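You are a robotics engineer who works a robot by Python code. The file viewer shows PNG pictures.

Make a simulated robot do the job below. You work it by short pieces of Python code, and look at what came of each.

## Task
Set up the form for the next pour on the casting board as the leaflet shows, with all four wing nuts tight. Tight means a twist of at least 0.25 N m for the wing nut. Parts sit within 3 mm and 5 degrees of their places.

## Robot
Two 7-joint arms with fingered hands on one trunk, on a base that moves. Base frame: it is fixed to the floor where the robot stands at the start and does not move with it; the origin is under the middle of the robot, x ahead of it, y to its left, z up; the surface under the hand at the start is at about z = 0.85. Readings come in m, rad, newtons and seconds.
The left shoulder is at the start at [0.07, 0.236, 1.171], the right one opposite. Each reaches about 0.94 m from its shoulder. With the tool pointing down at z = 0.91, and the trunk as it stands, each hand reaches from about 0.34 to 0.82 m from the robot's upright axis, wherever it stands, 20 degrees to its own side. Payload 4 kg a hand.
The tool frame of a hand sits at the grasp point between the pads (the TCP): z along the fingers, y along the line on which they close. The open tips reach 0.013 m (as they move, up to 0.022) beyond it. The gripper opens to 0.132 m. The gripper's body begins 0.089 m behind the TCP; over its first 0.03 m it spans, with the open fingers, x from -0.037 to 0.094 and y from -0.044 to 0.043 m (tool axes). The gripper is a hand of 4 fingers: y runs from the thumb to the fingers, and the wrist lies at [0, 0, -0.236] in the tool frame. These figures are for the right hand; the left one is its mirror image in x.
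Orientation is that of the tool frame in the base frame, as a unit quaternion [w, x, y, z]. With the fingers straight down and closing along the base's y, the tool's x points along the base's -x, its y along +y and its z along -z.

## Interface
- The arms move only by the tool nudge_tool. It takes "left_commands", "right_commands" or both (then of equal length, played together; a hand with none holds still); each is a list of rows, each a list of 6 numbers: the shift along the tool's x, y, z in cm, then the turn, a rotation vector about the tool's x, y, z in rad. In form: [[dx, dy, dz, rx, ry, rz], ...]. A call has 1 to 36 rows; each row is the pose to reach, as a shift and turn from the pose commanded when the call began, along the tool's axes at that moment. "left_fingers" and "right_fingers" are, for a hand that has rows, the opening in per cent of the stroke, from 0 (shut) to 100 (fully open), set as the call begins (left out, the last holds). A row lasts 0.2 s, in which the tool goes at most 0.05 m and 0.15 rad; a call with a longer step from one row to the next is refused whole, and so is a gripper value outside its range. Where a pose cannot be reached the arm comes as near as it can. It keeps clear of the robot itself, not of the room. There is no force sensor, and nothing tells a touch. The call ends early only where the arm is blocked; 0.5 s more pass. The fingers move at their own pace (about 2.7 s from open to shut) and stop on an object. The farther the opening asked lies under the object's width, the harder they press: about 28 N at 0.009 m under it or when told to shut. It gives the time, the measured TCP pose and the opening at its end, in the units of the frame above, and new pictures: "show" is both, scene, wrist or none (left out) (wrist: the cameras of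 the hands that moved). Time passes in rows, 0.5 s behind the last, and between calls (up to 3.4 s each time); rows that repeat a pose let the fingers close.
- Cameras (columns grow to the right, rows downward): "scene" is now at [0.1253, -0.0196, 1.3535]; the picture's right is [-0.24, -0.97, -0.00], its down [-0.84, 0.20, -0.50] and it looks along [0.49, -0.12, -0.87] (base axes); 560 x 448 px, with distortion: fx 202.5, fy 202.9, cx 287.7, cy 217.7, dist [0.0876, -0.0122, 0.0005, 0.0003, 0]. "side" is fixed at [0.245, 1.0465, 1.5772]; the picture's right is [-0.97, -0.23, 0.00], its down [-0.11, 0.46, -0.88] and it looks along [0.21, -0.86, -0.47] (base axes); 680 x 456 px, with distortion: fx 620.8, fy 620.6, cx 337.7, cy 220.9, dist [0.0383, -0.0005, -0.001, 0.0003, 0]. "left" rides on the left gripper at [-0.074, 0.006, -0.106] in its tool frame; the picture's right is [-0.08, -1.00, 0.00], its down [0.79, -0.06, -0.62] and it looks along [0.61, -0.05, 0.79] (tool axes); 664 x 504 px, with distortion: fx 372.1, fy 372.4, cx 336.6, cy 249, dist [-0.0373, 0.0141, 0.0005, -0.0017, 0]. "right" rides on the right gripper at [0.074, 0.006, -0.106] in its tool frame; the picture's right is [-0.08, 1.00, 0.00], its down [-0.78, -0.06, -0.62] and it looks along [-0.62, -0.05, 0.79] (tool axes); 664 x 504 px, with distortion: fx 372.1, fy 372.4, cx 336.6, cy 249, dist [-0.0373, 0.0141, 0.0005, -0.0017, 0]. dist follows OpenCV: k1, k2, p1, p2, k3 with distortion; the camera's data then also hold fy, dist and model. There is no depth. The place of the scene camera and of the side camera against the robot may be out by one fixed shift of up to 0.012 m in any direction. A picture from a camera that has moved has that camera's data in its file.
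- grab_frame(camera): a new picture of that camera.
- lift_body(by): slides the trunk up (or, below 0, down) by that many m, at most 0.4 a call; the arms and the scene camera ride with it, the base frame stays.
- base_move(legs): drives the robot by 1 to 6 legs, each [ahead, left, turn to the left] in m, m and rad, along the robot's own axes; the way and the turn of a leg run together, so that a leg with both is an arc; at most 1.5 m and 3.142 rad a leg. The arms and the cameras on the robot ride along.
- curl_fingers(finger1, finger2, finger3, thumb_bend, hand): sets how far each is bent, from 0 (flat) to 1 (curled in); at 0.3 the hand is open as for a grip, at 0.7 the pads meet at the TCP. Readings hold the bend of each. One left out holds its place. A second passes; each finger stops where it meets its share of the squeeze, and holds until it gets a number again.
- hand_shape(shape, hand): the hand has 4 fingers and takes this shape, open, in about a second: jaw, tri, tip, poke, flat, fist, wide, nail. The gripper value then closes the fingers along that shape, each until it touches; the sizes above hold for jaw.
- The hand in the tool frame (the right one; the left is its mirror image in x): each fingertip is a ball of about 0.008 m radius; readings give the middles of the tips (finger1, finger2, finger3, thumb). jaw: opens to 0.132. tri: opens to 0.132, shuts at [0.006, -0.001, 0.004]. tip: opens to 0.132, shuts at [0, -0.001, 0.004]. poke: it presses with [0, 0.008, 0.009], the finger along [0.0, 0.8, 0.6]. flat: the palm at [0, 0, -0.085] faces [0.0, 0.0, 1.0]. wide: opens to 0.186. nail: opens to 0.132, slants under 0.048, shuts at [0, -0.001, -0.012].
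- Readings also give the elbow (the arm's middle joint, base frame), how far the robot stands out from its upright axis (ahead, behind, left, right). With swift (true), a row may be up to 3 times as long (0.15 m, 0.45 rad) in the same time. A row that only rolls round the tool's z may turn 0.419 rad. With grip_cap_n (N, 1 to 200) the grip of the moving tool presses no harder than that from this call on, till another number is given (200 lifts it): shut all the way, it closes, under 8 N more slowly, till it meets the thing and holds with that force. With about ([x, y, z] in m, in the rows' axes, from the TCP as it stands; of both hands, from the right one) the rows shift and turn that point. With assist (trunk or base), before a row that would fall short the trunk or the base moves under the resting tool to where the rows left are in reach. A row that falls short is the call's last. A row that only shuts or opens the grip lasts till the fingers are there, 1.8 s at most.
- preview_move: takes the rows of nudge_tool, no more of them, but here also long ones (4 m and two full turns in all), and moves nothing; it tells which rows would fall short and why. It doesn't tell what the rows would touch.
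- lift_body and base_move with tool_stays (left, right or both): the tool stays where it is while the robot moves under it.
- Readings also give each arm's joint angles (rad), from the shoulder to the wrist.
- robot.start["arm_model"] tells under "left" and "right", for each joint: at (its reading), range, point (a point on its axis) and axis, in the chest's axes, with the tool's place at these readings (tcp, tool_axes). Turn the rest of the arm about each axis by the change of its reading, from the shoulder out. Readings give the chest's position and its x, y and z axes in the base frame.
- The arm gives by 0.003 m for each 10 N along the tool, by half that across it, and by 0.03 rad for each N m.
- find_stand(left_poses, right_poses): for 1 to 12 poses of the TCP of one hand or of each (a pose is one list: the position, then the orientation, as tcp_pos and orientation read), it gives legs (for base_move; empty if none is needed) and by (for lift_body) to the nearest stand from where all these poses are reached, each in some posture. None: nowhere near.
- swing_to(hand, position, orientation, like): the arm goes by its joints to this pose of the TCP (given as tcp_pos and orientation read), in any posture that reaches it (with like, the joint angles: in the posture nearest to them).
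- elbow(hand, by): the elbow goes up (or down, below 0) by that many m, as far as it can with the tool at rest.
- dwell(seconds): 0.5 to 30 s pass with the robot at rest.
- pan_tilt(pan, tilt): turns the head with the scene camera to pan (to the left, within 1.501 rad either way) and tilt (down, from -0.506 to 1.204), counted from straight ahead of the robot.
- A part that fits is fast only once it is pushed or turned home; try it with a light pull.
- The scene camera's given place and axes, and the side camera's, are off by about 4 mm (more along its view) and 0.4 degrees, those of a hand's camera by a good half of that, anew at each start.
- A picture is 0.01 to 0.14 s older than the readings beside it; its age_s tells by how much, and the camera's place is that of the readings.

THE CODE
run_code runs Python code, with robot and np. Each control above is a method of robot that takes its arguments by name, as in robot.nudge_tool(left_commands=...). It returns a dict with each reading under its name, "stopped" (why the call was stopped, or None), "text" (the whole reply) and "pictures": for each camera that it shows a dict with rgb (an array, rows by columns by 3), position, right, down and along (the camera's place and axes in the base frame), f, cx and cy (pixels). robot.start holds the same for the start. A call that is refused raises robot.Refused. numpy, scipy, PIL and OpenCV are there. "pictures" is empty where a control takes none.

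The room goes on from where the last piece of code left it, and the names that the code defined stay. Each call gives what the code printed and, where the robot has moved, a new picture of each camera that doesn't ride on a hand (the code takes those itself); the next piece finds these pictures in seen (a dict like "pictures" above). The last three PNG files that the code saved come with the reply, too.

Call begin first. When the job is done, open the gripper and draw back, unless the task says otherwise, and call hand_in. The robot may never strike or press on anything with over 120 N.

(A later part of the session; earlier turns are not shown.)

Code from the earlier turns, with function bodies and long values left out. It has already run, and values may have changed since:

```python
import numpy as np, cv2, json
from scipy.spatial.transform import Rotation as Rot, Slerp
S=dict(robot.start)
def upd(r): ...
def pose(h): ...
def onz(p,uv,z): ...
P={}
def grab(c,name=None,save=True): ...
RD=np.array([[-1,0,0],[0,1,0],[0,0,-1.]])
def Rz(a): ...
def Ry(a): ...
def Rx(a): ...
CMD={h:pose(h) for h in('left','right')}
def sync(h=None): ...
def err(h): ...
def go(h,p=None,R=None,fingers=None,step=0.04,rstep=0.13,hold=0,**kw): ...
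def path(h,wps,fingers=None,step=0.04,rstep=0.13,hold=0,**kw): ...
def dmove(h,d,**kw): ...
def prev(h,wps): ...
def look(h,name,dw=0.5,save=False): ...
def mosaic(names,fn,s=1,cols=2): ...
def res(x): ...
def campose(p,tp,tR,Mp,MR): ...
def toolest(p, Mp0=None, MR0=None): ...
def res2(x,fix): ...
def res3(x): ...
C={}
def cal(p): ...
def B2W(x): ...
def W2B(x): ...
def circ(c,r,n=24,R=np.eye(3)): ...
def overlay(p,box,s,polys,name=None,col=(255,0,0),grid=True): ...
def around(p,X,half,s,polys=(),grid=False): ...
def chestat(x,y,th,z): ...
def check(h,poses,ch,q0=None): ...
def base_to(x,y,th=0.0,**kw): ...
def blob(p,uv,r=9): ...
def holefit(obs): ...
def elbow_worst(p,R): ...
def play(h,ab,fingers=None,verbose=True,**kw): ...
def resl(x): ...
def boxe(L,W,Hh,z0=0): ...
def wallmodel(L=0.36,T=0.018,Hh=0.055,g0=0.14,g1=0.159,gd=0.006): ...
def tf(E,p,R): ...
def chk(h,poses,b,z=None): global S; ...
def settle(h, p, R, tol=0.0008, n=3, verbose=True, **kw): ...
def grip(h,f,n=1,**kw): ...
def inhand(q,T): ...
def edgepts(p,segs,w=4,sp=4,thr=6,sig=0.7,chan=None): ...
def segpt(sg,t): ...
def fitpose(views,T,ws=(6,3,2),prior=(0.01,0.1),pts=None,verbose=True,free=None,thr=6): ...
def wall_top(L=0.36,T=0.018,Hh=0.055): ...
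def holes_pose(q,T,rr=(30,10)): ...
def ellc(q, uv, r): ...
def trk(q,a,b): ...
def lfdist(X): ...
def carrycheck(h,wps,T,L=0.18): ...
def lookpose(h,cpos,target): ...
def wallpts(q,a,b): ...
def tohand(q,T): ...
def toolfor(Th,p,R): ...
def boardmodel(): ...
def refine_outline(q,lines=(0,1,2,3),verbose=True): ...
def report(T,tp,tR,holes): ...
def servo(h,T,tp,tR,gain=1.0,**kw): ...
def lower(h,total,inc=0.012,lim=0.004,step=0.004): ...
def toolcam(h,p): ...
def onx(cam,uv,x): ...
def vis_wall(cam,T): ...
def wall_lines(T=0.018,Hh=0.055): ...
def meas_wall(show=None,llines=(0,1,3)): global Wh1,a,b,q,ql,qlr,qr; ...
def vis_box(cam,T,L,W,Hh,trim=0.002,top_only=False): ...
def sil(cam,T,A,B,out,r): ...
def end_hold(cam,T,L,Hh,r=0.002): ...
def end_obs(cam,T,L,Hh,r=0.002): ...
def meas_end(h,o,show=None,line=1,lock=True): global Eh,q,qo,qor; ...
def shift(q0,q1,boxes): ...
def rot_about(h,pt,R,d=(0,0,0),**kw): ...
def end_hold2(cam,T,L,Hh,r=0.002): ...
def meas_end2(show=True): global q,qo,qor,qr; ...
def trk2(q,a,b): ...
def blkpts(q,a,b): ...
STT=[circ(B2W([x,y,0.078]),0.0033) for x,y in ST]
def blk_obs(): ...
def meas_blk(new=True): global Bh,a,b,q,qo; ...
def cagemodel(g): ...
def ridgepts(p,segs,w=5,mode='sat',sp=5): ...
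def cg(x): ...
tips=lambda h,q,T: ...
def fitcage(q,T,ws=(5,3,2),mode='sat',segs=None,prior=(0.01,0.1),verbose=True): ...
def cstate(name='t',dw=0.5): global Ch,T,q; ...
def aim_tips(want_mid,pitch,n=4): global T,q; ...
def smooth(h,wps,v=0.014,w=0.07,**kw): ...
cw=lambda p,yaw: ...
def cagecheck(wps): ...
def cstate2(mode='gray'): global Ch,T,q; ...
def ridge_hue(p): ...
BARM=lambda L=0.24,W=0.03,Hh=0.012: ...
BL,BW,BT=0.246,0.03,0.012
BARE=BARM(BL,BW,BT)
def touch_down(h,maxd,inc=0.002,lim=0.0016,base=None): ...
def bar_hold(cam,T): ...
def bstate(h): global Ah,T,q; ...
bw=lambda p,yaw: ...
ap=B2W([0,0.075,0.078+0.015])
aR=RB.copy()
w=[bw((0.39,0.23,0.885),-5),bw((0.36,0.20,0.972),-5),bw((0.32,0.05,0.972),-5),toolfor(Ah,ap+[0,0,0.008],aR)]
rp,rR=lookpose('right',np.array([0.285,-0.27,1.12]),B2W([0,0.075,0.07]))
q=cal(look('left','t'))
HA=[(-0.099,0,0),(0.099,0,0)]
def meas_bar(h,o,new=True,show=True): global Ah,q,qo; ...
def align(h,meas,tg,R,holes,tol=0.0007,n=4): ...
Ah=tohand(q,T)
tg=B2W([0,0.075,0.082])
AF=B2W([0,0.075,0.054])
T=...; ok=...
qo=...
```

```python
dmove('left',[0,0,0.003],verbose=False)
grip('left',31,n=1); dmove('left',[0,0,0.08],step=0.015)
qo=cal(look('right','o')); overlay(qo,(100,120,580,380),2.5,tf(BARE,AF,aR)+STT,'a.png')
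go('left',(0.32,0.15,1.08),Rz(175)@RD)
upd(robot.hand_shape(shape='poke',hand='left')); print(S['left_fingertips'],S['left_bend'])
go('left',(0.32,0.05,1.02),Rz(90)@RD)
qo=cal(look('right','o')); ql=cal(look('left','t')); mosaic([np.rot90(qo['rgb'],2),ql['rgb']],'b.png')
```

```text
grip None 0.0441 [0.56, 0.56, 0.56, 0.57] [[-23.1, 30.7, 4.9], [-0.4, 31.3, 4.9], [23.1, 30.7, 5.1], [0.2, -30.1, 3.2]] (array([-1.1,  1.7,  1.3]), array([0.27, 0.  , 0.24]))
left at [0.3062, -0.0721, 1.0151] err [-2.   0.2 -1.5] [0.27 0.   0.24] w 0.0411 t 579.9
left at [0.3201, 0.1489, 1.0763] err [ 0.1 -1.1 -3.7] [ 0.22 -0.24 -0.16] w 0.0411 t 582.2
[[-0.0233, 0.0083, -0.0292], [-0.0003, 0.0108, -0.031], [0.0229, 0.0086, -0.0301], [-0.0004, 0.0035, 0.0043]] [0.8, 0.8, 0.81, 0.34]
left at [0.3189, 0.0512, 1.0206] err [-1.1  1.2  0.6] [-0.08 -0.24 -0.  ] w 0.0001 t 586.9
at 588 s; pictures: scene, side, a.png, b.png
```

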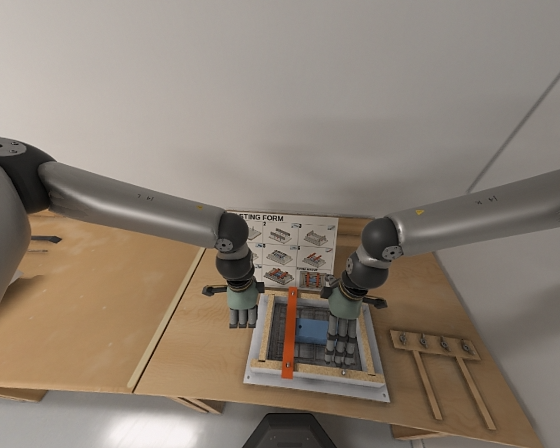

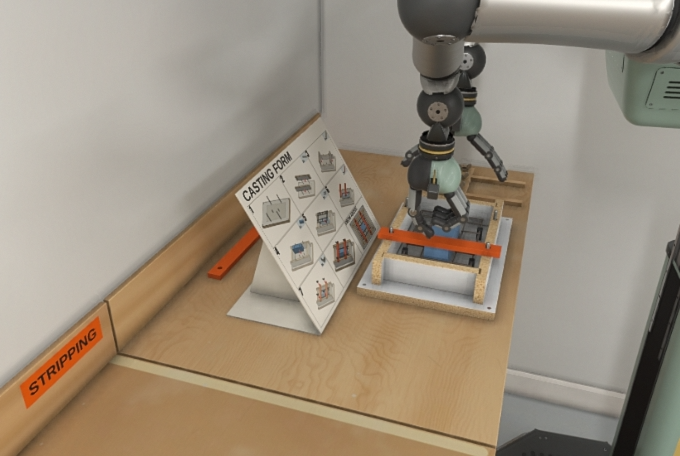

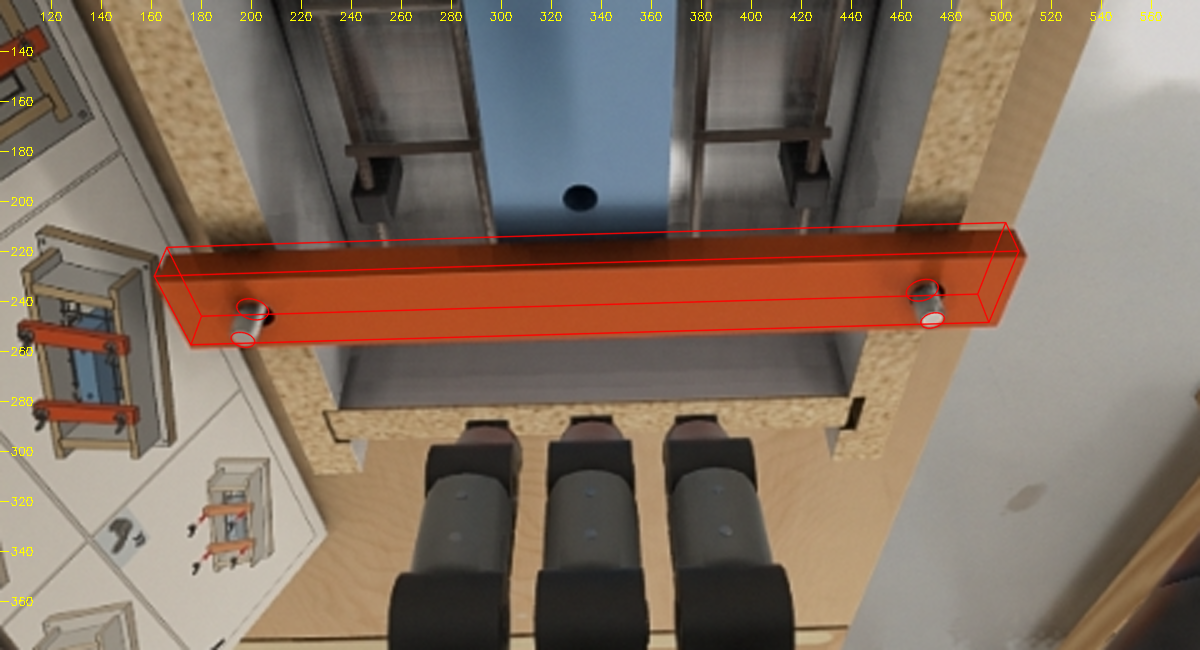

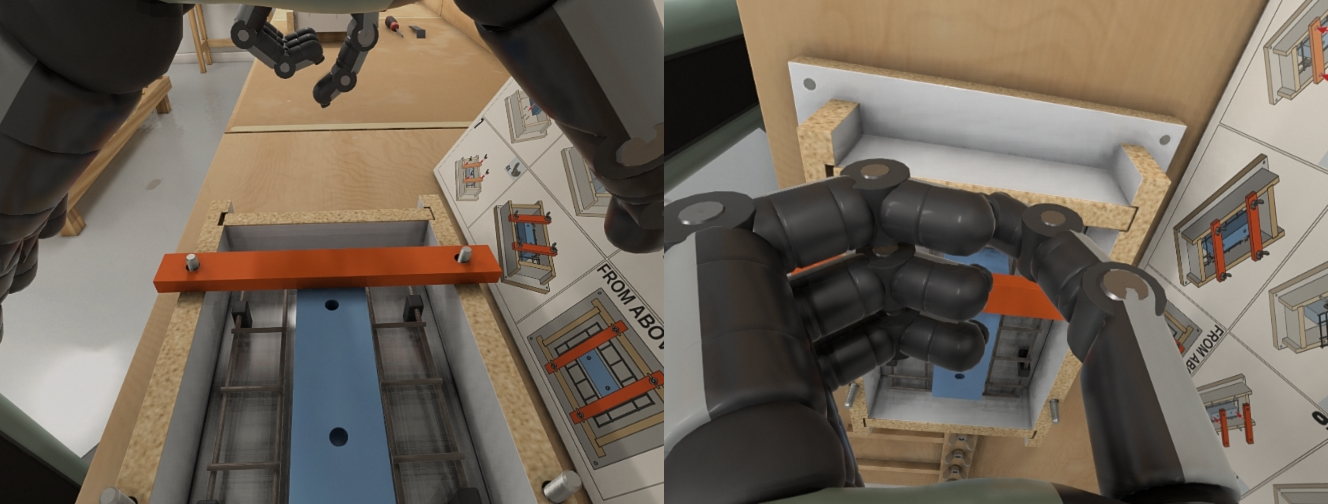

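```python
import inspect
a=grab('scene','sc'); b=grab('side','sd')
from PIL import Image
Image.fromarray(a['rgb']).resize((1120,896),Image.LANCZOS).save('sc2.png')
Image.fromarray(b['rgb']).resize((1360,912),Image.LANCZOS).save('sd2.png')
print(list(C.keys())); print(list(P.keys()))
```

```text
['v0', 'v1', 'v2', 'v3', 'v4', 'v5', 'v6', 'v7', 'v8', 'v9', 'v10', 'v11', 'w0', 'w1', 'w2', 'w3', 'l0', 'l1', 'l2', 'l3', 'l4', 'l5', 'l6', 'e0', 'e1', 'e2', 'g1', 'g2', 'g3', 'g4', 'g5', 't0', 't1', 't2', 't3', 't4', 't5', 't6', 'o1', 't7', 'h1', 'h2', 'f1', 'f2', 'k1', 'k2', 'k3', 'm1', 'm2', 'c1', 'c2', 'c3', 'c4', 'c5', 'c6', 'c7', 'd1', 'd2', 'b0', 'b1', 'b2', 'b3']
['scene0', 'right0', 'left0', 'side0', 's1', 's2', 'r1', 'r2', 'r3', 'v0', 'v1', 'v2', 'v3', 'v4', 'v5', 'v6', 'v7', 'v8', 'v9', 'v10', 'v11', 'w0', 'w1', 'w2', 'w3', 'l0', 'l1', 'l2', 'l3', 'l4', 'l5', 'l6', 'e0', 'e1', 'e2', 'tmp', 'g2', 'g3', 'g4', 'g5', 't0', 't1', 't2', 't3', 't4', 't5', 't6', 'o1', 't7', 'o', 't', 'h2', 'h3', 'f1', 'f2', 'k2', 'k3', 'm2', 'c1', 'c2', 'c4', 'c5', 'c6', 'c7', 'd1', 'd2', 'b0', 'b1', 'b3', 'sc', 'sd']
at 588 s; pictures: sd.png, sc2.png, sd2.png
```

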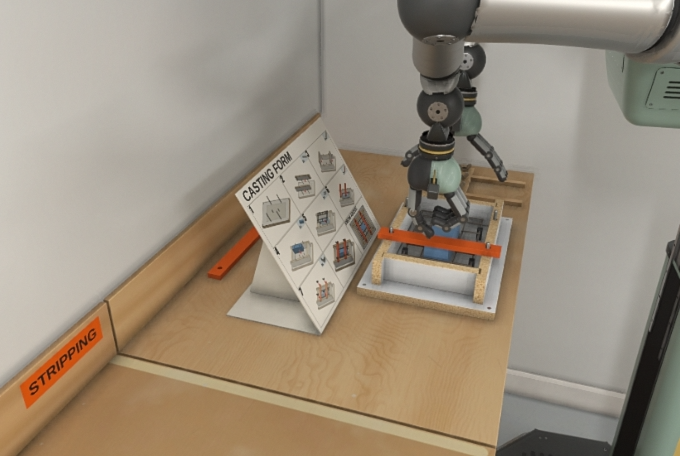

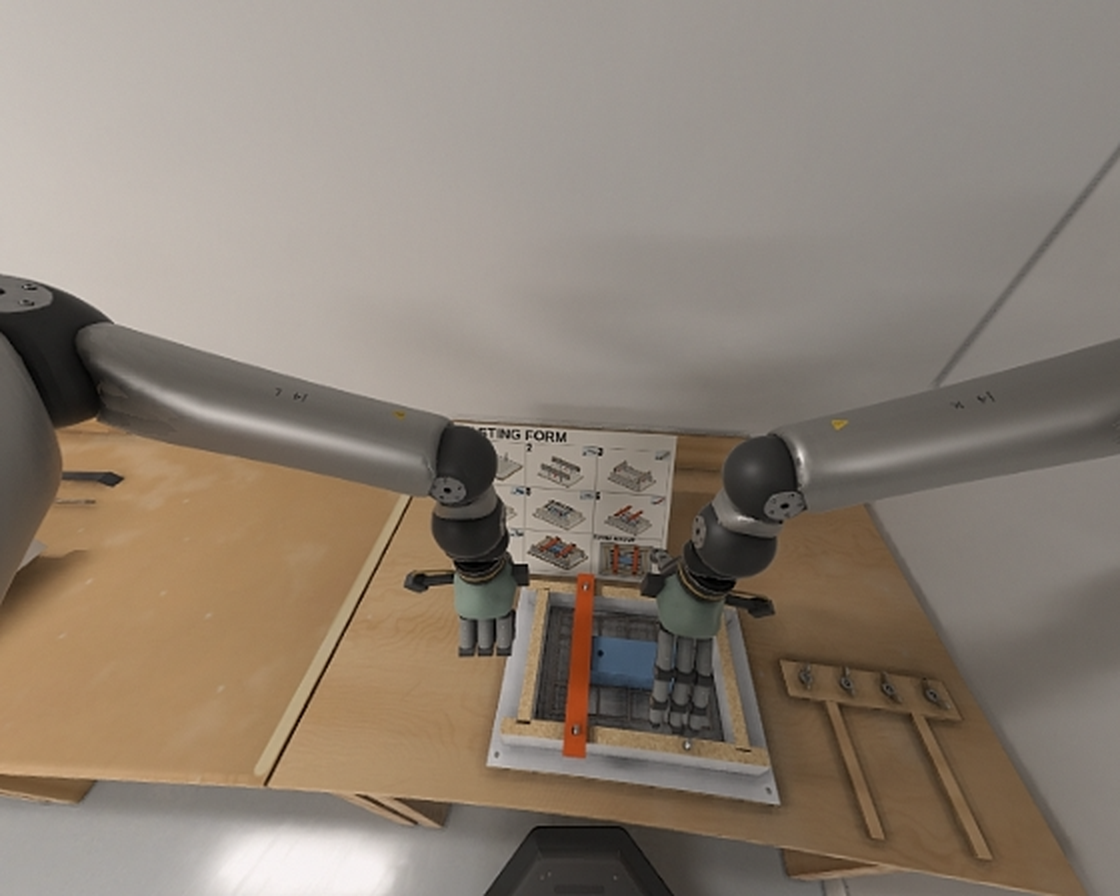

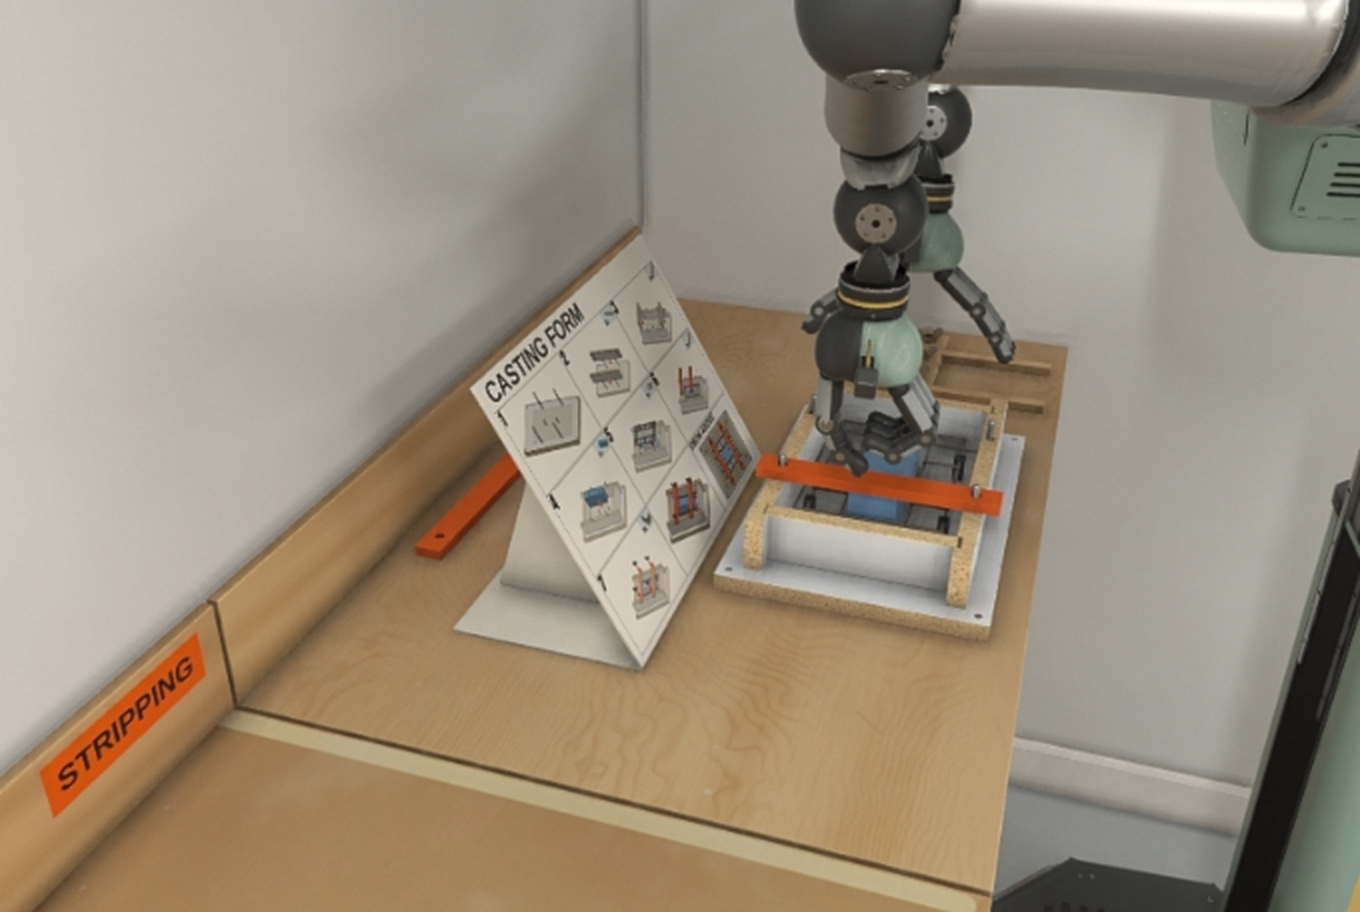

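```python
for k in ['b0','b1','b2','b3','w0','w1','w2','w3']:
    q=C[k]; print(k,np.round(q['position'],3),np.round(q['along'],2))
def mos2(qs,fn,cols=2):
    ims=[Image.fromarray(q['rgb']) for q in qs]
    w,h=ims[0].size
    rows=(len(ims)+cols-1)//cols
    M=Image.new('RGB',(w*cols,h*rows))
    for i,im in enumerate(ims): M.paste(im,((i%cols)*w,(i//cols)*h))
    M.save(fn)
mos2([C[k] for k in ['b0','b1','b2','b3']],'mb.png')
mos2([C[k] for k in ['w0','w1','w2','w3']],'mw.png')
```

```text
b0 [0.506 0.336 1.168] [ 0.47 -0.08 -0.88]
b1 [0.641 0.43  1.156] [ 0.15 -0.6  -0.79]
b2 [0.587 0.222 0.991] [ 0.62  0.02 -0.78]
b3 [0.589 0.223 0.97 ] [ 0.62  0.04 -0.79]
w0 [ 0.338 -0.306  1.24 ] [ 0.38 -0.08 -0.92]
w1 [ 0.409 -0.438  1.218] [ 0.38 -0.08 -0.92]
w2 [ 0.39  -0.538  1.165] [ 0.46 -0.09 -0.88]
w3 [ 0.242 -0.51   1.124] [ 0.3  -0.08 -0.95]
at 588 s; pictures: mb.png, mw.png
```

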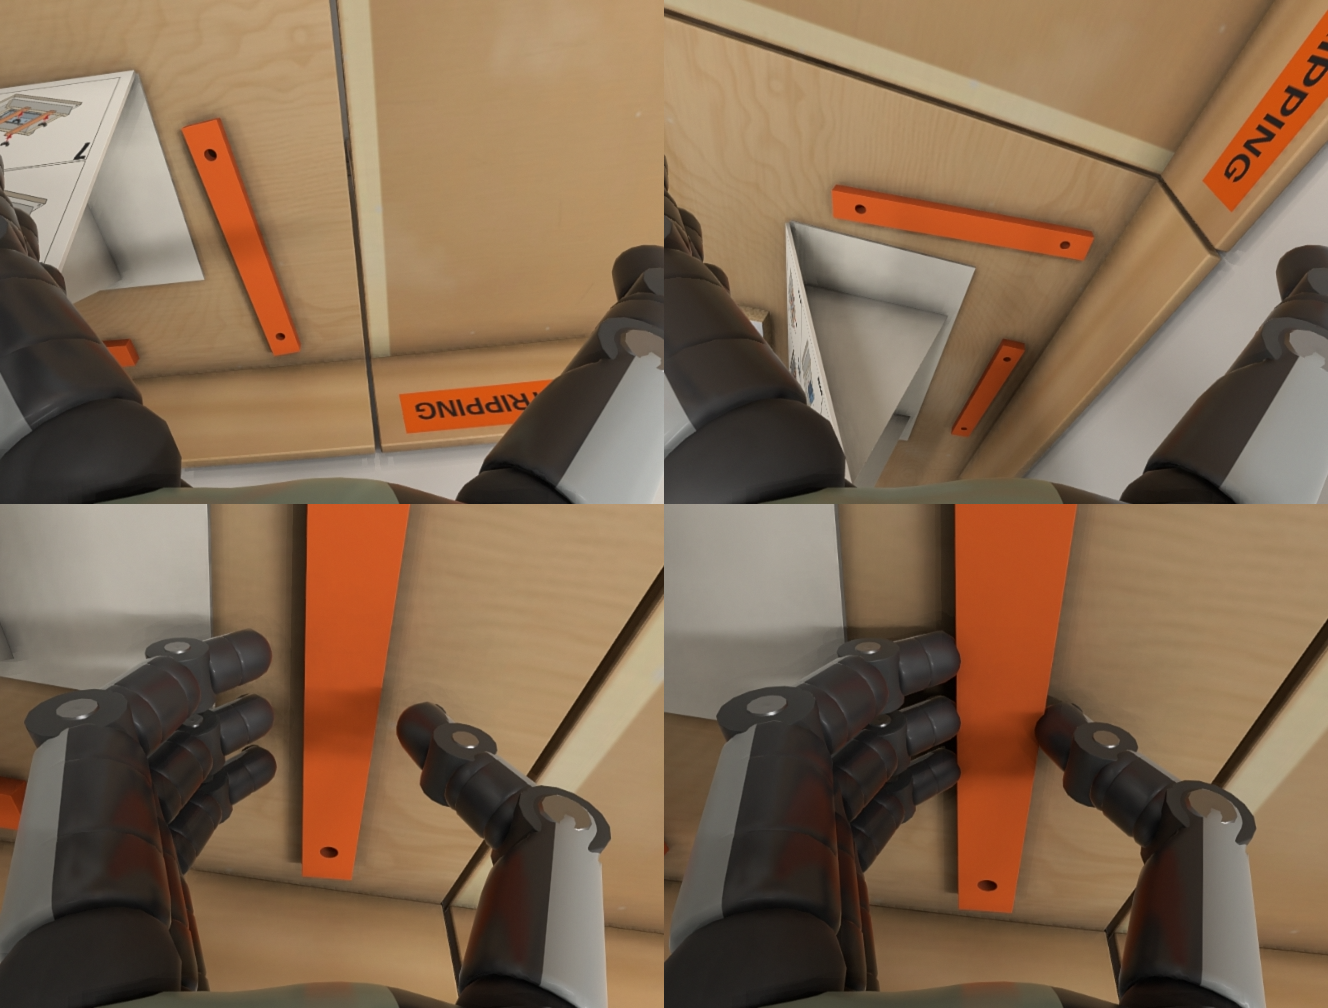

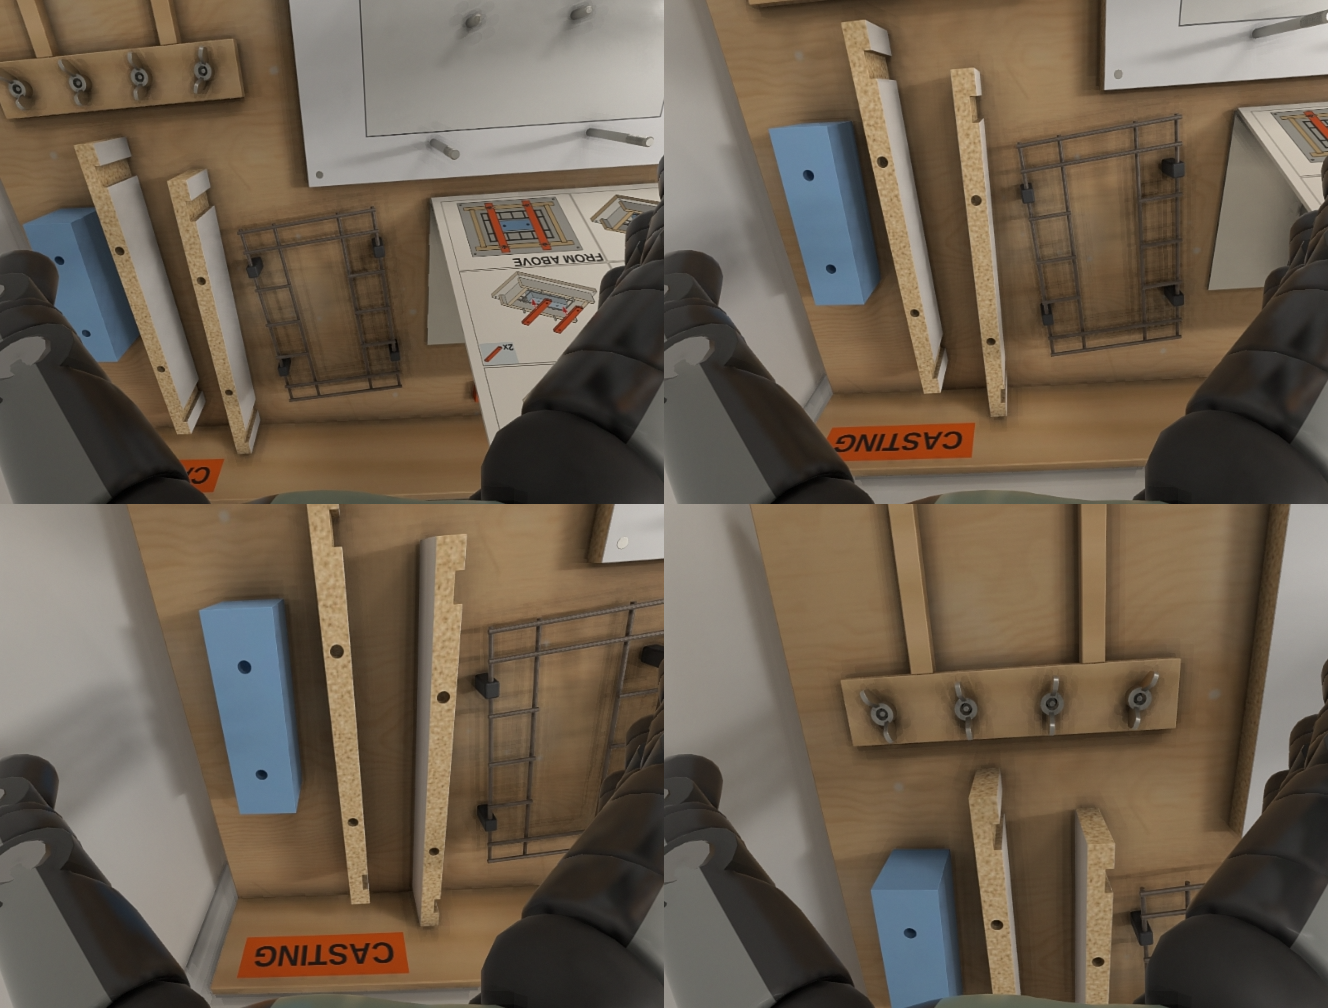

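```python
pL,RL=lookpose('right',np.array([0.60,-0.46,1.10]),np.array([0.70,-0.16,0.87]))
print(pL,np.round(RL,2))
for b in [(0.03,-0.05,0),(0.03,0.0,0),(0.06,-0.05,0)]:
    print(b); print(chk('right',[(np.array([0.45,-0.30,1.10]),Rz(80)@RD),(pL,RL)],b))
print(lfdist(np.array([[0.6,-0.3,1.1],[0.7,-0.166,0.9]])))
```

```text
[ 0.6312 -0.3653  1.0205] [[-0.23 -0.97  0.07]
 [-0.93  0.24  0.27]
 [-0.28  0.   -0.96]]
(0.03, -0.05, 0)
(0.03, -0.05, 0) [(0.17, 2.2, -0.2), (0.33, 1.3, -0.8)] [-0.56, -0.52]
None
(0.03, 0.0, 0)
(0.03, 0.0, 0) [(0.12, 2.2, -0.3), (0.32, 1.2, -1.0)] [-0.54, -0.48]
None
(0.06, -0.05, 0)
(0.06, -0.05, 0) [(0.16, 2.3, -0.1), (0.34, 1.5, -0.8)] [-0.57, -0.54]
None
0.052694088980905385
at 588 s; pictures: none, as the robot has not moved
```

```python
sync()
go('left',np.array([0.30,0.14,1.10]),Rz(90)@RD)
upd(robot.hand_shape(shape='jaw',hand='right'))
go('right',np.array([0.33,-0.32,1.10]),Rz(80)@RD)
base_to(0.04,-0.03)
sync()
print(S['robot x, y, heading'],pose('right')[0],S['right_elbow'],S['chest position'])
print(prev('right',[(pL,RL)]))
```

```text
left at [0.2994, 0.1404, 1.1012] err [-0.6  0.4  1.2] [0.24 0.08 0.16] w 0.0001 t 589.3
right at [0.3308, -0.3231, 1.0979] err [ 0.8 -3.1 -2.1] [0.1  0.23 0.27] w 0.1316 t 591.9
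base None [0.0349, -0.0273, -0.002] [0.4487, -0.2799, 1.0978] [0.4195, 0.1828, 1.1]
[0.0349, -0.0273, -0.002] [ 0.4487 -0.2799  1.0978] [0.3315, -0.519, 1.5164] [0.0433, -0.0282, 1.4247]
every row is in reach
right fingertips at the last pose, as now bent (base frame): [[0.556, -0.367, 1.009], [0.56, -0.345, 1.015], [0.567, -0.324, 1.021], [0.707, -0.382, 1.017]]
{'stopped': None, 'text': 'every row is in reach\nright fingertips at the last pose, as now bent (base frame): [[0.556, -0.367, 1.009], [0.56, -0.345, 1.015], [0.567, -0.324, 1.021], [0.707, -0.382, 1.017]]', 'every row is in reach': '', 'right fingertips at the last pose, as now bent (base frame)': [[0.556, -0.367, 1.009], [0.56, -0.345, 1.015], [0.567, -0.324, 1.021], [0.707, -0.382, 1.017]], 'pictures': {}}
at 594 s; pictures: scene, side
```

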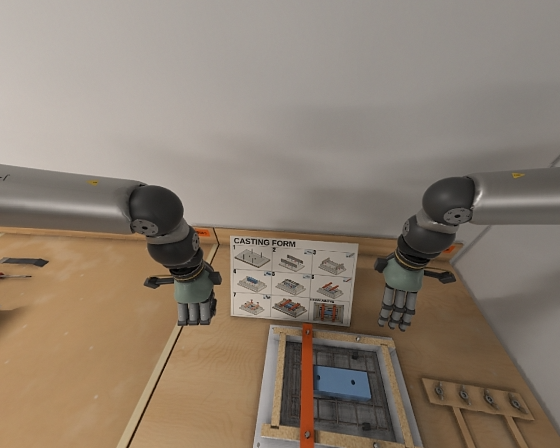

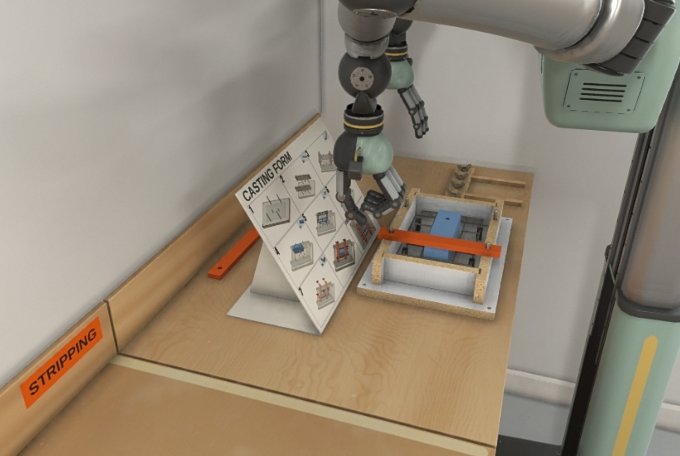

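```python
path('right',[(np.array([0.50,-0.37,1.08]),Rz(78)@RD),(pL,RL)])
q1=look('right','n1')
p2,R2=lookpose('right',np.array([0.66,-0.47,1.06]),np.array([0.69,-0.16,0.87]))
print(p2,np.round(R2,2)); print(prev('right',[(p2,R2)])['text'])
Image.fromarray(q1['rgb'][::-1,::-1]).resize((1328,1008),Image.LANCZOS).save('n1.png')
```

```text
right at [0.6332, -0.3642, 1.0202] err [ 2.   1.1 -0.3] [0.02 0.22 0.11] w 0.1316 t 596.7
[ 0.6694 -0.3646  0.9888] [[-0.02 -1.    0.01]
 [-0.94  0.02  0.35]
 [-0.35  0.   -0.94]]
every row is in reach
right fingertips at the last pose, as now bent (base frame): [[0.597, -0.382, 0.976], [0.596, -0.361, 0.984], [0.597, -0.339, 0.991], [0.747, -0.364, 0.985]]
every row is in reach
right fingertips at the last pose, as now bent (base frame): [[0.597, -0.382, 0.976], [0.596, -0.361, 0.984], [0.597, -0.339, 0.991], [0.747, -0.364, 0.985]]
at 597 s; pictures: scene, side, n1.png
```

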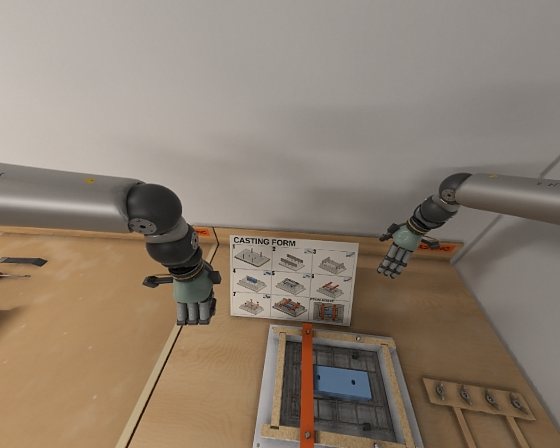

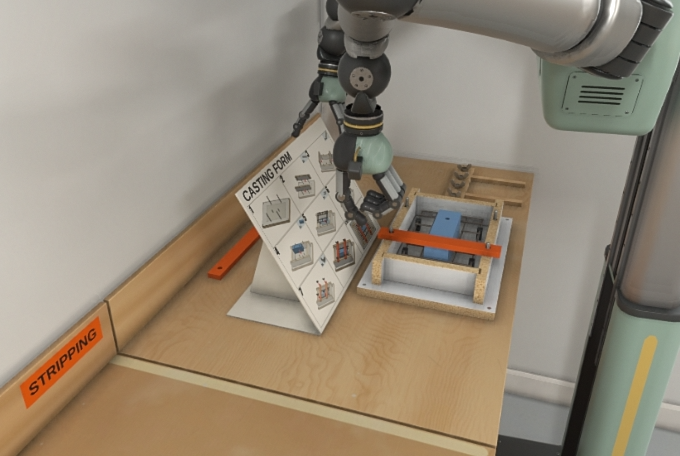

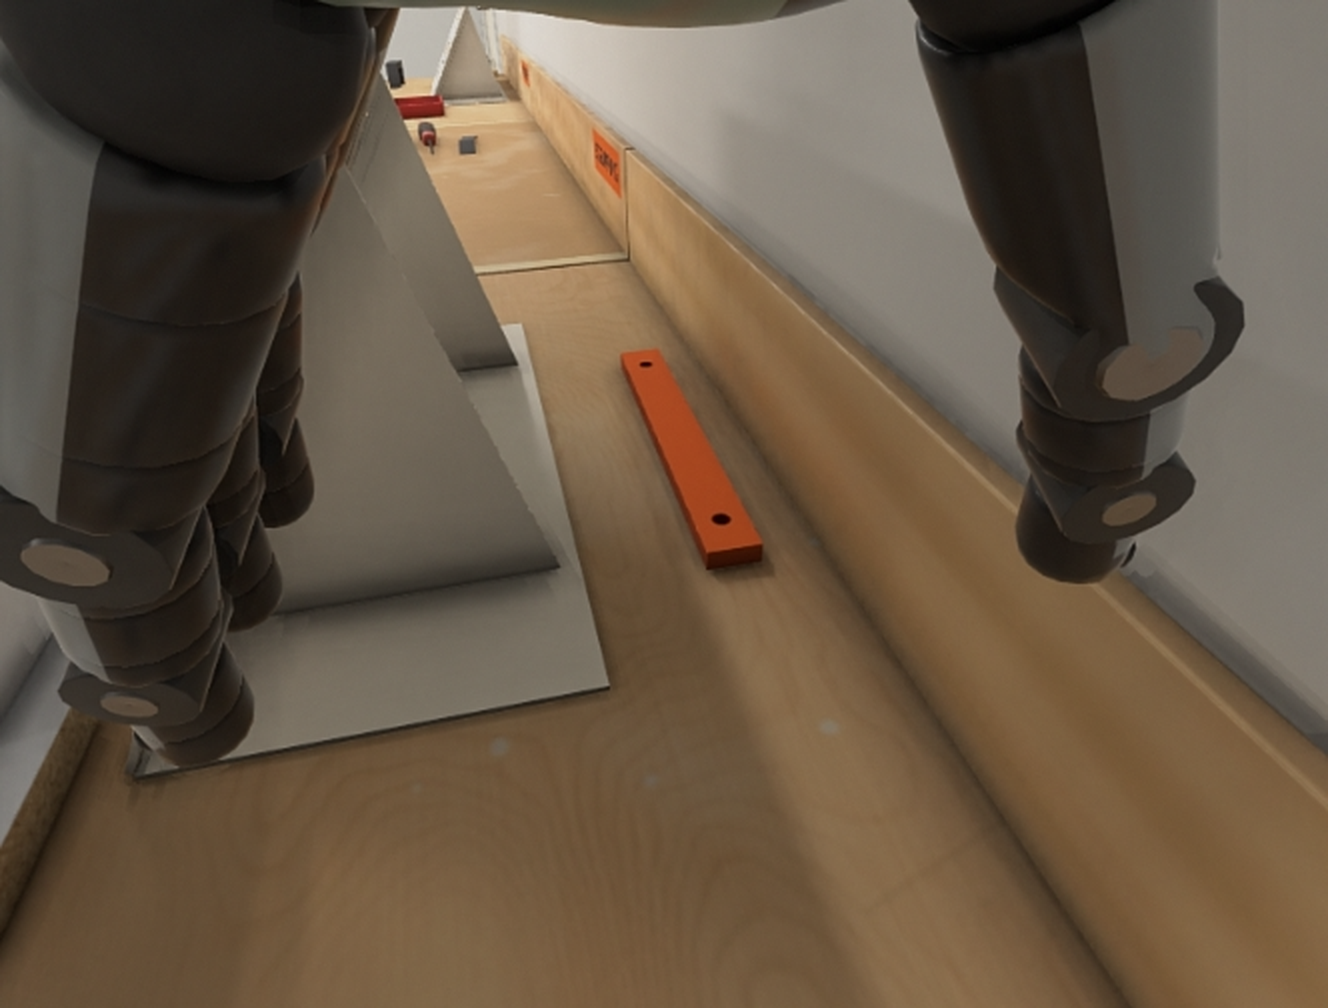

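```python
def uf(u,v): return (663-(u-0.5)/2,503-(v-0.5)/2)
for n,(u,v),z in [('hole',(721,519),0.862),('hole2',(645.5,364),0.862),('strut',(557,568),0.853),('strutf',(290,612),0.853),('sheet',(609,686),0.853),('bb1',(1120,1005),0.85),('bb2',(630,260),0.85),('bb3',(1000,815),0.85),('end1',(706,551),0.862),('end2',(762,543),0.862)]:
    print(n,np.round(onz(q1,uf(u,v),z),4))
print(S['right_joint angles'],S['right_elbow'])
```

```text
hole [[ 0.7315 -0.1657  0.862 ]]
hole2 [[0.7519 0.0323 0.862 ]]
strut [[ 0.6412 -0.165   0.853 ]]
strutf [[ 0.5099 -0.1536  0.853 ]]
sheet [[ 0.6458 -0.249   0.853 ]]
bb1 [[ 0.7578 -0.416   0.85  ]]
bb2 [[0.8221 0.3102 0.85  ]]
bb3 [[ 0.7651 -0.3526  0.85  ]]
end1 [[ 0.7141 -0.1881  0.862 ]]
end2 [[ 0.7434 -0.1918  0.862 ]]
[1.705, 0.88, -2.124, 1.41, -0.93, 0.347, -0.735] [0.3513, -0.5157, 1.4356]
at 597 s; pictures: none, as the robot has not moved
```

```python
from scipy.spatial.transform import Rotation as Rot
TIP=np.array([0,0.002,0.004])
SP=[((0,-0.02,-0.010),0.011,'tdip'),((0,-0.035,-0.04),0.012,'tpip'),((0,-0.03,-0.09),0.016,'tb'),((0,0,-0.115),0.046,'palm'),((0.078,0.006,-0.108),0.02,'cam'),((0,0,-0.18),0.04,'w7'),((0,0,-0.236),0.048,'w6')]
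for x in (-0.023,0,0.023):
    SP+=[((x,0.011,-0.033),0.008,'ft'),((x,0.033,-0.025),0.012,'fd'),((x,0.056,-0.04),0.013,'fp'),((x,0.028,-0.09),0.016,'fb')]
STR=np.array([[0.641,-0.165,0.853],[0.461,-0.149,0.853],[0.596,-0.161,1.10]])
u=np.random.RandomState(0).dirichlet([1,1,1],400); STRP=np.vstack([u@STR]+[np.linspace(STR[0],STR[2],40)])
def clear(tip,R,el=np.array([0.40,-0.48,1.33]),det=False):
    p=tip-R@TIP
    pts=[(p+R@np.array(c),r,n) for c,r,n in SP]
    w=p+R@np.array([0,0,-0.236])
    for t in np.linspace(0.1,1,10): pts.append((w+(el-w)*t,0.05,'fore'))
    out=[]
    for X,r,n in pts:
        bb=(0.780+0.0885*(X[1]+0.166)-X[0])*0.996+(0.01 if X[2]-r>0.955 else 0)-r
        out+=[(bb,n+' wall'),(X[2]-r-(0.862 if n!='tdip' else 0.856),n+' table'),(np.linalg.norm(STRP-X,axis=1).min()-r,n+' strut'),(lfdist(X[None])-r,n+' leaf')]
    out.sort()
    return out[:6] if det else out[0][0]
def Rp(yaw,pit,rol): return Ry(-rol)@Rx(pit)@Rz(yaw)@RD
tipH=np.array([0.7315,-0.1657,0.862+0.0065])
res=[]
for yaw in range(0,121,15):
    for pit in range(25,46,5):
        for rol in range(0,26,5):
            res.append((clear(tipH,Rp(yaw,pit,rol)),yaw,pit,rol))
res.sort(reverse=True)
for r in res[:10]: print(np.round(r,4),[(round(a,3),b) for a,b in clear(tipH,Rp(*r[1:]),det=True)][:5])
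print(Rp(*res[0][1:]).round(2))
```

```text
[ 0.0114 45.     25.     15.    ] [(np.float64(0.011), 'tdip table'), (np.float64(0.012), 'fd table'), (np.float64(0.015), 'tpip wall'), (np.float64(0.015), 'fore leaf'), (np.float64(0.019), 'fore leaf')]
[ 0.0102 45.     25.     10.    ] [(np.float64(0.01), 'tdip table'), (np.float64(0.012), 'tpip wall'), (np.float64(0.015), 'palm wall'), (np.float64(0.016), 'fd table'), (np.float64(0.018), 'tb wall')]
[ 0.0097 45.     30.     15.    ] [(np.float64(0.01), 'tdip table'), (np.float64(0.012), 'fd table'), (np.float64(0.014), 'tpip wall'), (np.float64(0.019), 'ft table'), (np.float64(0.021), 'fp strut')]
[ 0.0095 30.     25.     20.    ] [(np.float64(0.009), 'fore leaf'), (np.float64(0.01), 'tdip table'), (np.float64(0.012), 'fore leaf'), (np.float64(0.013), 'fd table'), (np.float64(0.02), 'ft table')]
[ 0.0088 30.     25.     15.    ] [(np.float64(0.009), 'tdip table'), (np.float64(0.015), 'fore leaf'), (np.float64(0.017), 'fd table'), (np.float64(0.019), 'fore leaf'), (np.float64(0.021), 'tpip wall')]
[ 0.0085 30.     30.     25.    ] [(np.float64(0.009), 'tdip table'), (np.float64(0.009), 'fd table'), (np.float64(0.016), 'ft table'), (np.float64(0.02), 'fore leaf'), (np.float64(0.02), 'fp strut')]
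[ 0.0085 45.     30.     10.    ] [(np.float64(0.008), 'tdip table'), (np.float64(0.011), 'tpip wall'), (np.float64(0.013), 'palm wall'), (np.float64(0.015), 'fd table'), (np.float64(0.016), 'tb wall')]
[ 0.0084 45.     25.     20.    ] [(np.float64(0.008), 'fd table'), (np.float64(0.009), 'fore leaf'), (np.float64(0.011), 'fore leaf'), (np.float64(0.013), 'tdip table'), (np.float64(0.017), 'fp strut')]
[ 0.0082 60.     25.     15.    ] [(np.float64(0.008), 'fd table'), (np.float64(0.011), 'tpip wall'), (np.float64(0.014), 'tdip table'), (np.float64(0.015), 'fore leaf'), (np.float64(0.019), 'fore leaf')]
[ 0.008 45.    35.    15.   ] [(np.float64(0.008), 'tdip table'), (np.float64(0.011), 'fd table'), (np.float64(0.012), 'tpip wall'), (np.float64(0.016), 'ft table'), (np.float64(0.02), 'palm wall')]
[[-0.61 -0.76  0.23]
 [-0.64  0.64  0.42]
 [-0.47  0.11 -0.88]]
at 597 s; pictures: none, as the robot has not moved
```

```python
RP=Rp(45,30,15)
print(chk('right',[(tipH-RP@TIP+np.array(d),RP) for d in [(-0.04,-0.2,0.06),(0,0,0.02),(0,0,0),(-0.02,-0.15,0)]],(0.0349,-0.0273,0)))
go('right',np.array([0.62,-0.39,1.0]),RL)
upd(robot.hand_shape(shape='poke',hand='right'))
print(S['right_fingertips'],S['right_bend'])
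w1=(tipH-RP@TIP+np.array([-0.05,-0.19,0.07]),RP)
print(prev('right',[w1,(tipH-RP@TIP+np.array([0,0,0.02]),RP),(tipH-RP@TIP,RP)])['text'])
go('right',*w1)
print(S['right_elbow'],S['right_joint angles'],S['chest position'])
```

```text
(0.0349, -0.0273, 0) [(0.56, 0.8, -0.8), (0.64, 0.7, -0.6), (0.55, 0.6, -0.6), (0.47, 0.5, -0.7)] [-0.39, -0.27, -0.27, -0.35]
None
right at [0.6199, -0.3879, 0.9986] err [-0.1  2.1 -1.4] [0.02 0.22 0.11] w 0.1316 t 598.0
[[0.0234, 0.009, -0.0298], [-0.0001, 0.0086, -0.0302], [-0.0229, 0.0089, -0.0297], [-0.0001, 0.0048, 0.0037]] [0.8, 0.81, 0.81, 0.34]
every row is in reach
right fingertips at the last pose, as now bent (base frame): [[0.706, -0.192, 0.885], [0.72, -0.178, 0.897], [0.733, -0.164, 0.909], [0.73, -0.163, 0.868]]
every row is in reach
right fingertips at the last pose, as now bent (base frame): [[0.706, -0.192, 0.885], [0.72, -0.178, 0.897], [0.733, -0.164, 0.909], [0.73, -0.163, 0.868]]
right at [0.6832, -0.3585, 0.9425] err [1.  0.4 1. ] [0.01 0.44 0.26] w 0.0 t 601.3
[0.3504, -0.5043, 1.3514] [1.335, 0.843, -1.911, 1.073, -0.623, 0.522, -0.442] [0.0431, -0.03, 1.4211]
at 601 s; pictures: scene, side
```

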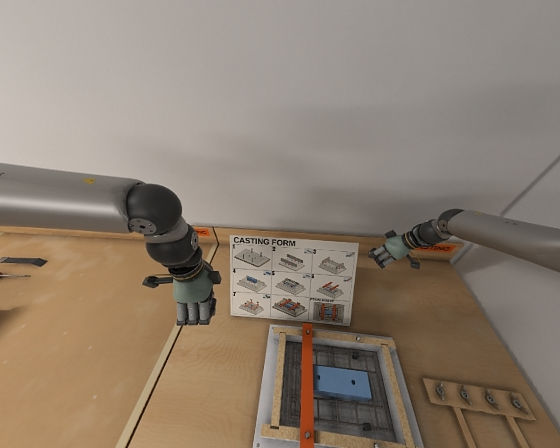

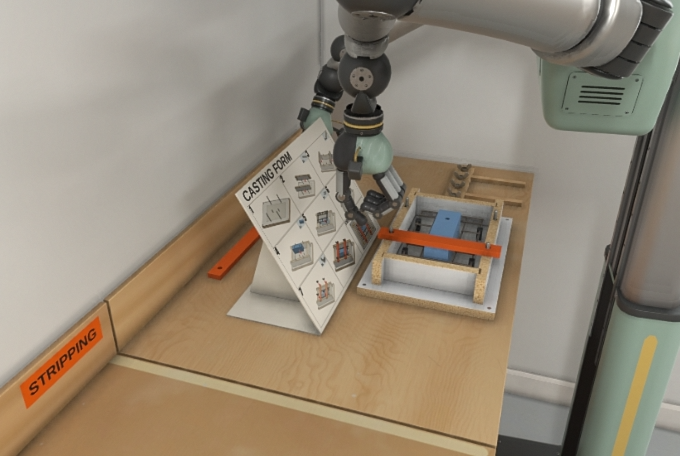

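```python
TIP=np.array([0,0.0048,0.0037])
RP=Rp(48,34,14)
print([(round(a,3),b) for a,b in clear(tipH,RP,el=np.array([0.40,-0.39,1.25]),det=True)])
go('right',tipH-RP@TIP+np.array([-0.035,-0.16,0.06]),RP)
base_to(0.038,-0.10,tool_stays='right')
sync()
print(S['right_elbow'],S['right_joint angles'],S['chest position'])
def tipnow(h='right'):
    p,R=pose(h); return p+R@np.array(S[h+'_fingertips'][3])
for d in [(-0.02,-0.10,0.04),(-0.008,-0.05,0.03)]:
    go('right',tipH-RP@TIP+np.array(d),RP,step=0.02)
    print(S['right_elbow'],[(round(a,3),b) for a,b in clear(tipnow(),pose('right')[1],el=np.array(S['right_elbow']),det=True)][:4])
q2=look('right','n2')
Image.fromarray(q2['rgb'][::-1,::-1]).resize((996,756),Image.LANCZOS).save('n2.png')
```

```text
[(np.float64(0.008), 'tdip table'), (np.float64(0.009), 'tpip wall'), (np.float64(0.01), 'fd table'), (np.float64(0.016), 'palm wall'), (np.float64(0.016), 'ft table'), (np.float64(0.017), 'tb wall')]
right at [0.7013, -0.3303, 0.9313] err [1.6 0.1 0.7] [ 0.04  0.11 -0.16] w 0.0 t 602.0
base None [0.0371, -0.1031, 0.006] [0.7017, -0.3323, 0.9306] [0.4213, 0.1083, 1.1008]
[0.3804, -0.5436, 1.3297] [1.276, 0.714, -1.843, 1.082, -0.585, 0.459, -0.391] [0.0472, -0.1035, 1.421]
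right at [0.7141, -0.2691, 0.9109] err [-0.6  1.3  0.3] [-0.13  0.14 -0.06] w 0.0 t 606.4
[0.3996, -0.5023, 1.3123] [(np.float64(0.016), 'tpip wall'), (np.float64(0.025), 'tdip wall'), (np.float64(0.033), 'palm wall'), (np.float64(0.033), 'tb wall')]
right at [0.7243, -0.2192, 0.9007] err [-2.4  1.2  0.1] [-0.13  0.14 -0.06] w 0.0 t 607.5
[0.4127, -0.4647, 1.2983] [(np.float64(0.01), 'tpip wall'), (np.float64(0.017), 'palm wall'), (np.float64(0.018), 'tb wall'), (np.float64(0.019), 'tdip wall')]
at 608 s; pictures: scene, side, n2.png
```

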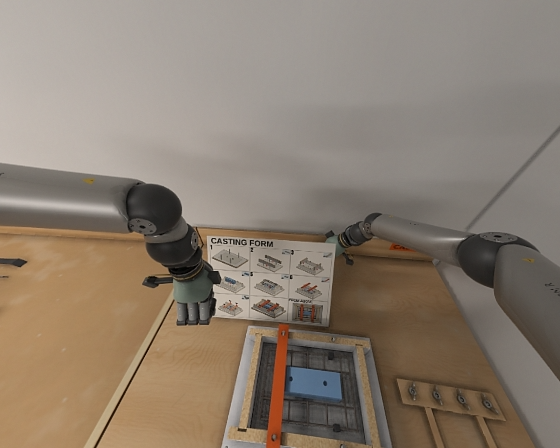

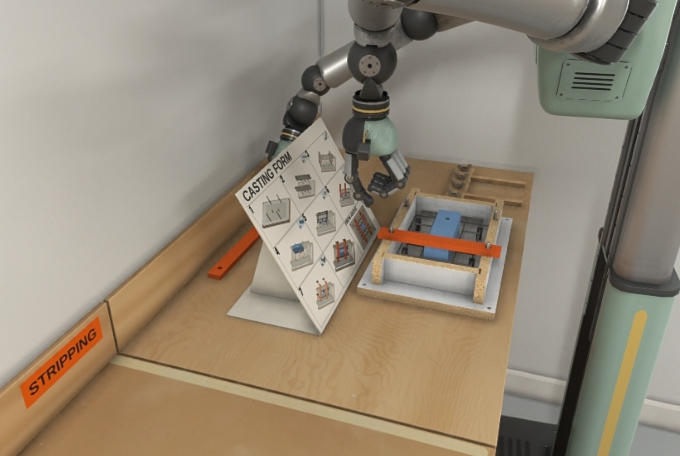

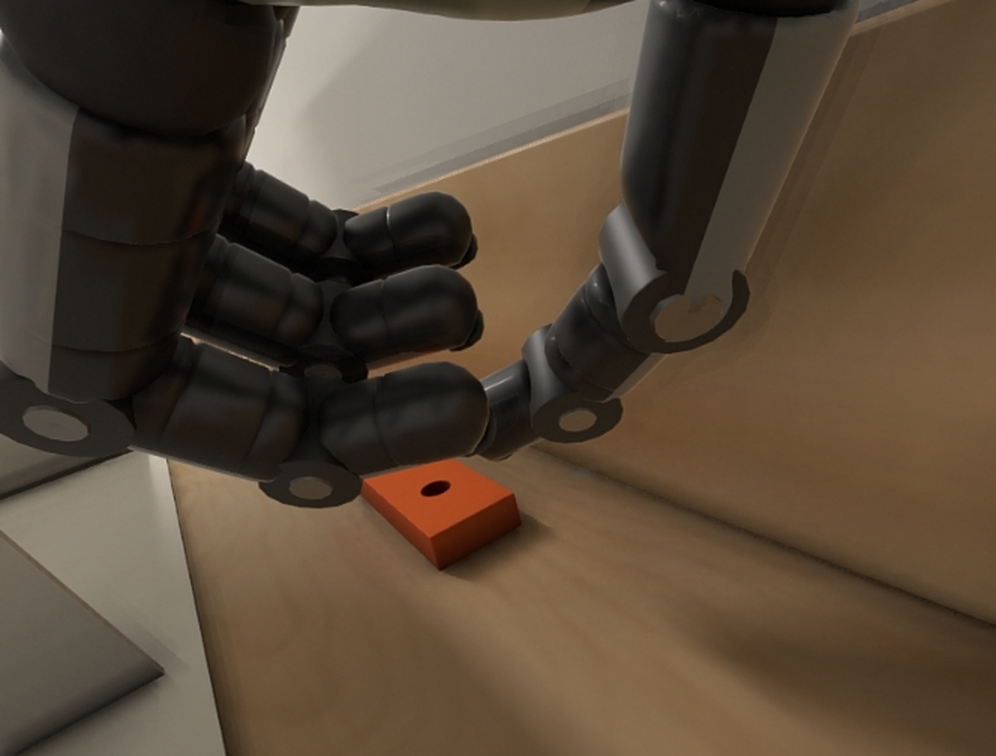

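```python
uv=(663-(436-0.25)/1.5,503-(489-0.25)/1.5)
hh=onz(q2,uv,0.862)[0]; print(hh, tipnow())
tipH=np.array([(hh[0]+0.7315)/2,(hh[1]-0.1657)/2,0.8685])
settle('right',tipH-RP@TIP+np.array([0,0,0.012]),RP)
print(tipnow(),S['right_elbow'],[(round(a,3),b) for a,b in clear(tipnow(),pose('right')[1],el=np.array(S['right_elbow']),det=True)][:4])
for i in range(7):
    dmove('right',[0,0,-0.002],verbose=False)
    t=tipnow(); print(i,np.round(t,4),np.round(pose('right')[0]-CMD['right'][0],4),S['right_fingertips'][3])
    if t[2]<0.8700 and i>3 and abs(t[2]-tl)<0.0008: break
    tl=t[2]
q3=look('right','n3')
Image.fromarray(q3['rgb'][::-1,::-1]).resize((996,756),Image.LANCZOS).save('n3.png')
```

```text
[ 0.7307 -0.1674  0.862 ] [ 0.7259 -0.2177  0.898 ]
 settle [  9.1  47.9 -18.6] [ 0.1  -0.2   0.15]
 settle [ 0.3  9.  -2.5] [-0.07  0.23 -0.37]
 settle [ 0.3  3.6 -0.5] [-0.07  0.16  0.2 ]
 settle [-1.  -0.2  0.1] [-0.02 -0.25 -0.09]
[ 0.7361 -0.1695  0.8792] [0.4216, -0.4107, 1.2851] [(np.float64(0.004), 'tpip wall'), (np.float64(0.011), 'palm wall'), (np.float64(0.011), 'tb wall'), (np.float64(0.013), 'tdip wall')]
0 [ 0.7358 -0.1688  0.8794] [-0.0001  0.0013  0.0009] [-0.0004, -0.0007, 0.0036]
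1 [ 0.7354 -0.17    0.8774] [-0.0005  0.0001  0.0009] [-0.0004, -0.0007, 0.0036]
2 [ 0.7358 -0.1684  0.8746] [-0.0001  0.0017  0.0001] [-0.0004, -0.0007, 0.0036]
3 [ 0.7354 -0.1707  0.8719] [-0.0005 -0.0006 -0.0006] [-0.0004, -0.0007, 0.0036]
4 [ 0.7333 -0.1686  0.872 ] [-0.0012  0.0008  0.0012] [-0.0003, 0.0009, 0.0035]
5 [ 0.7338 -0.1689  0.8718] [-0.0007  0.0005  0.003 ] [-0.0003, 0.0009, 0.0035]
6 [ 0.7353 -0.1696  0.8731] [ 0.0017 -0.0005  0.006 ] [-0.0001, 0.0018, 0.0032]
at 617 s; pictures: scene, side, n3.png
```

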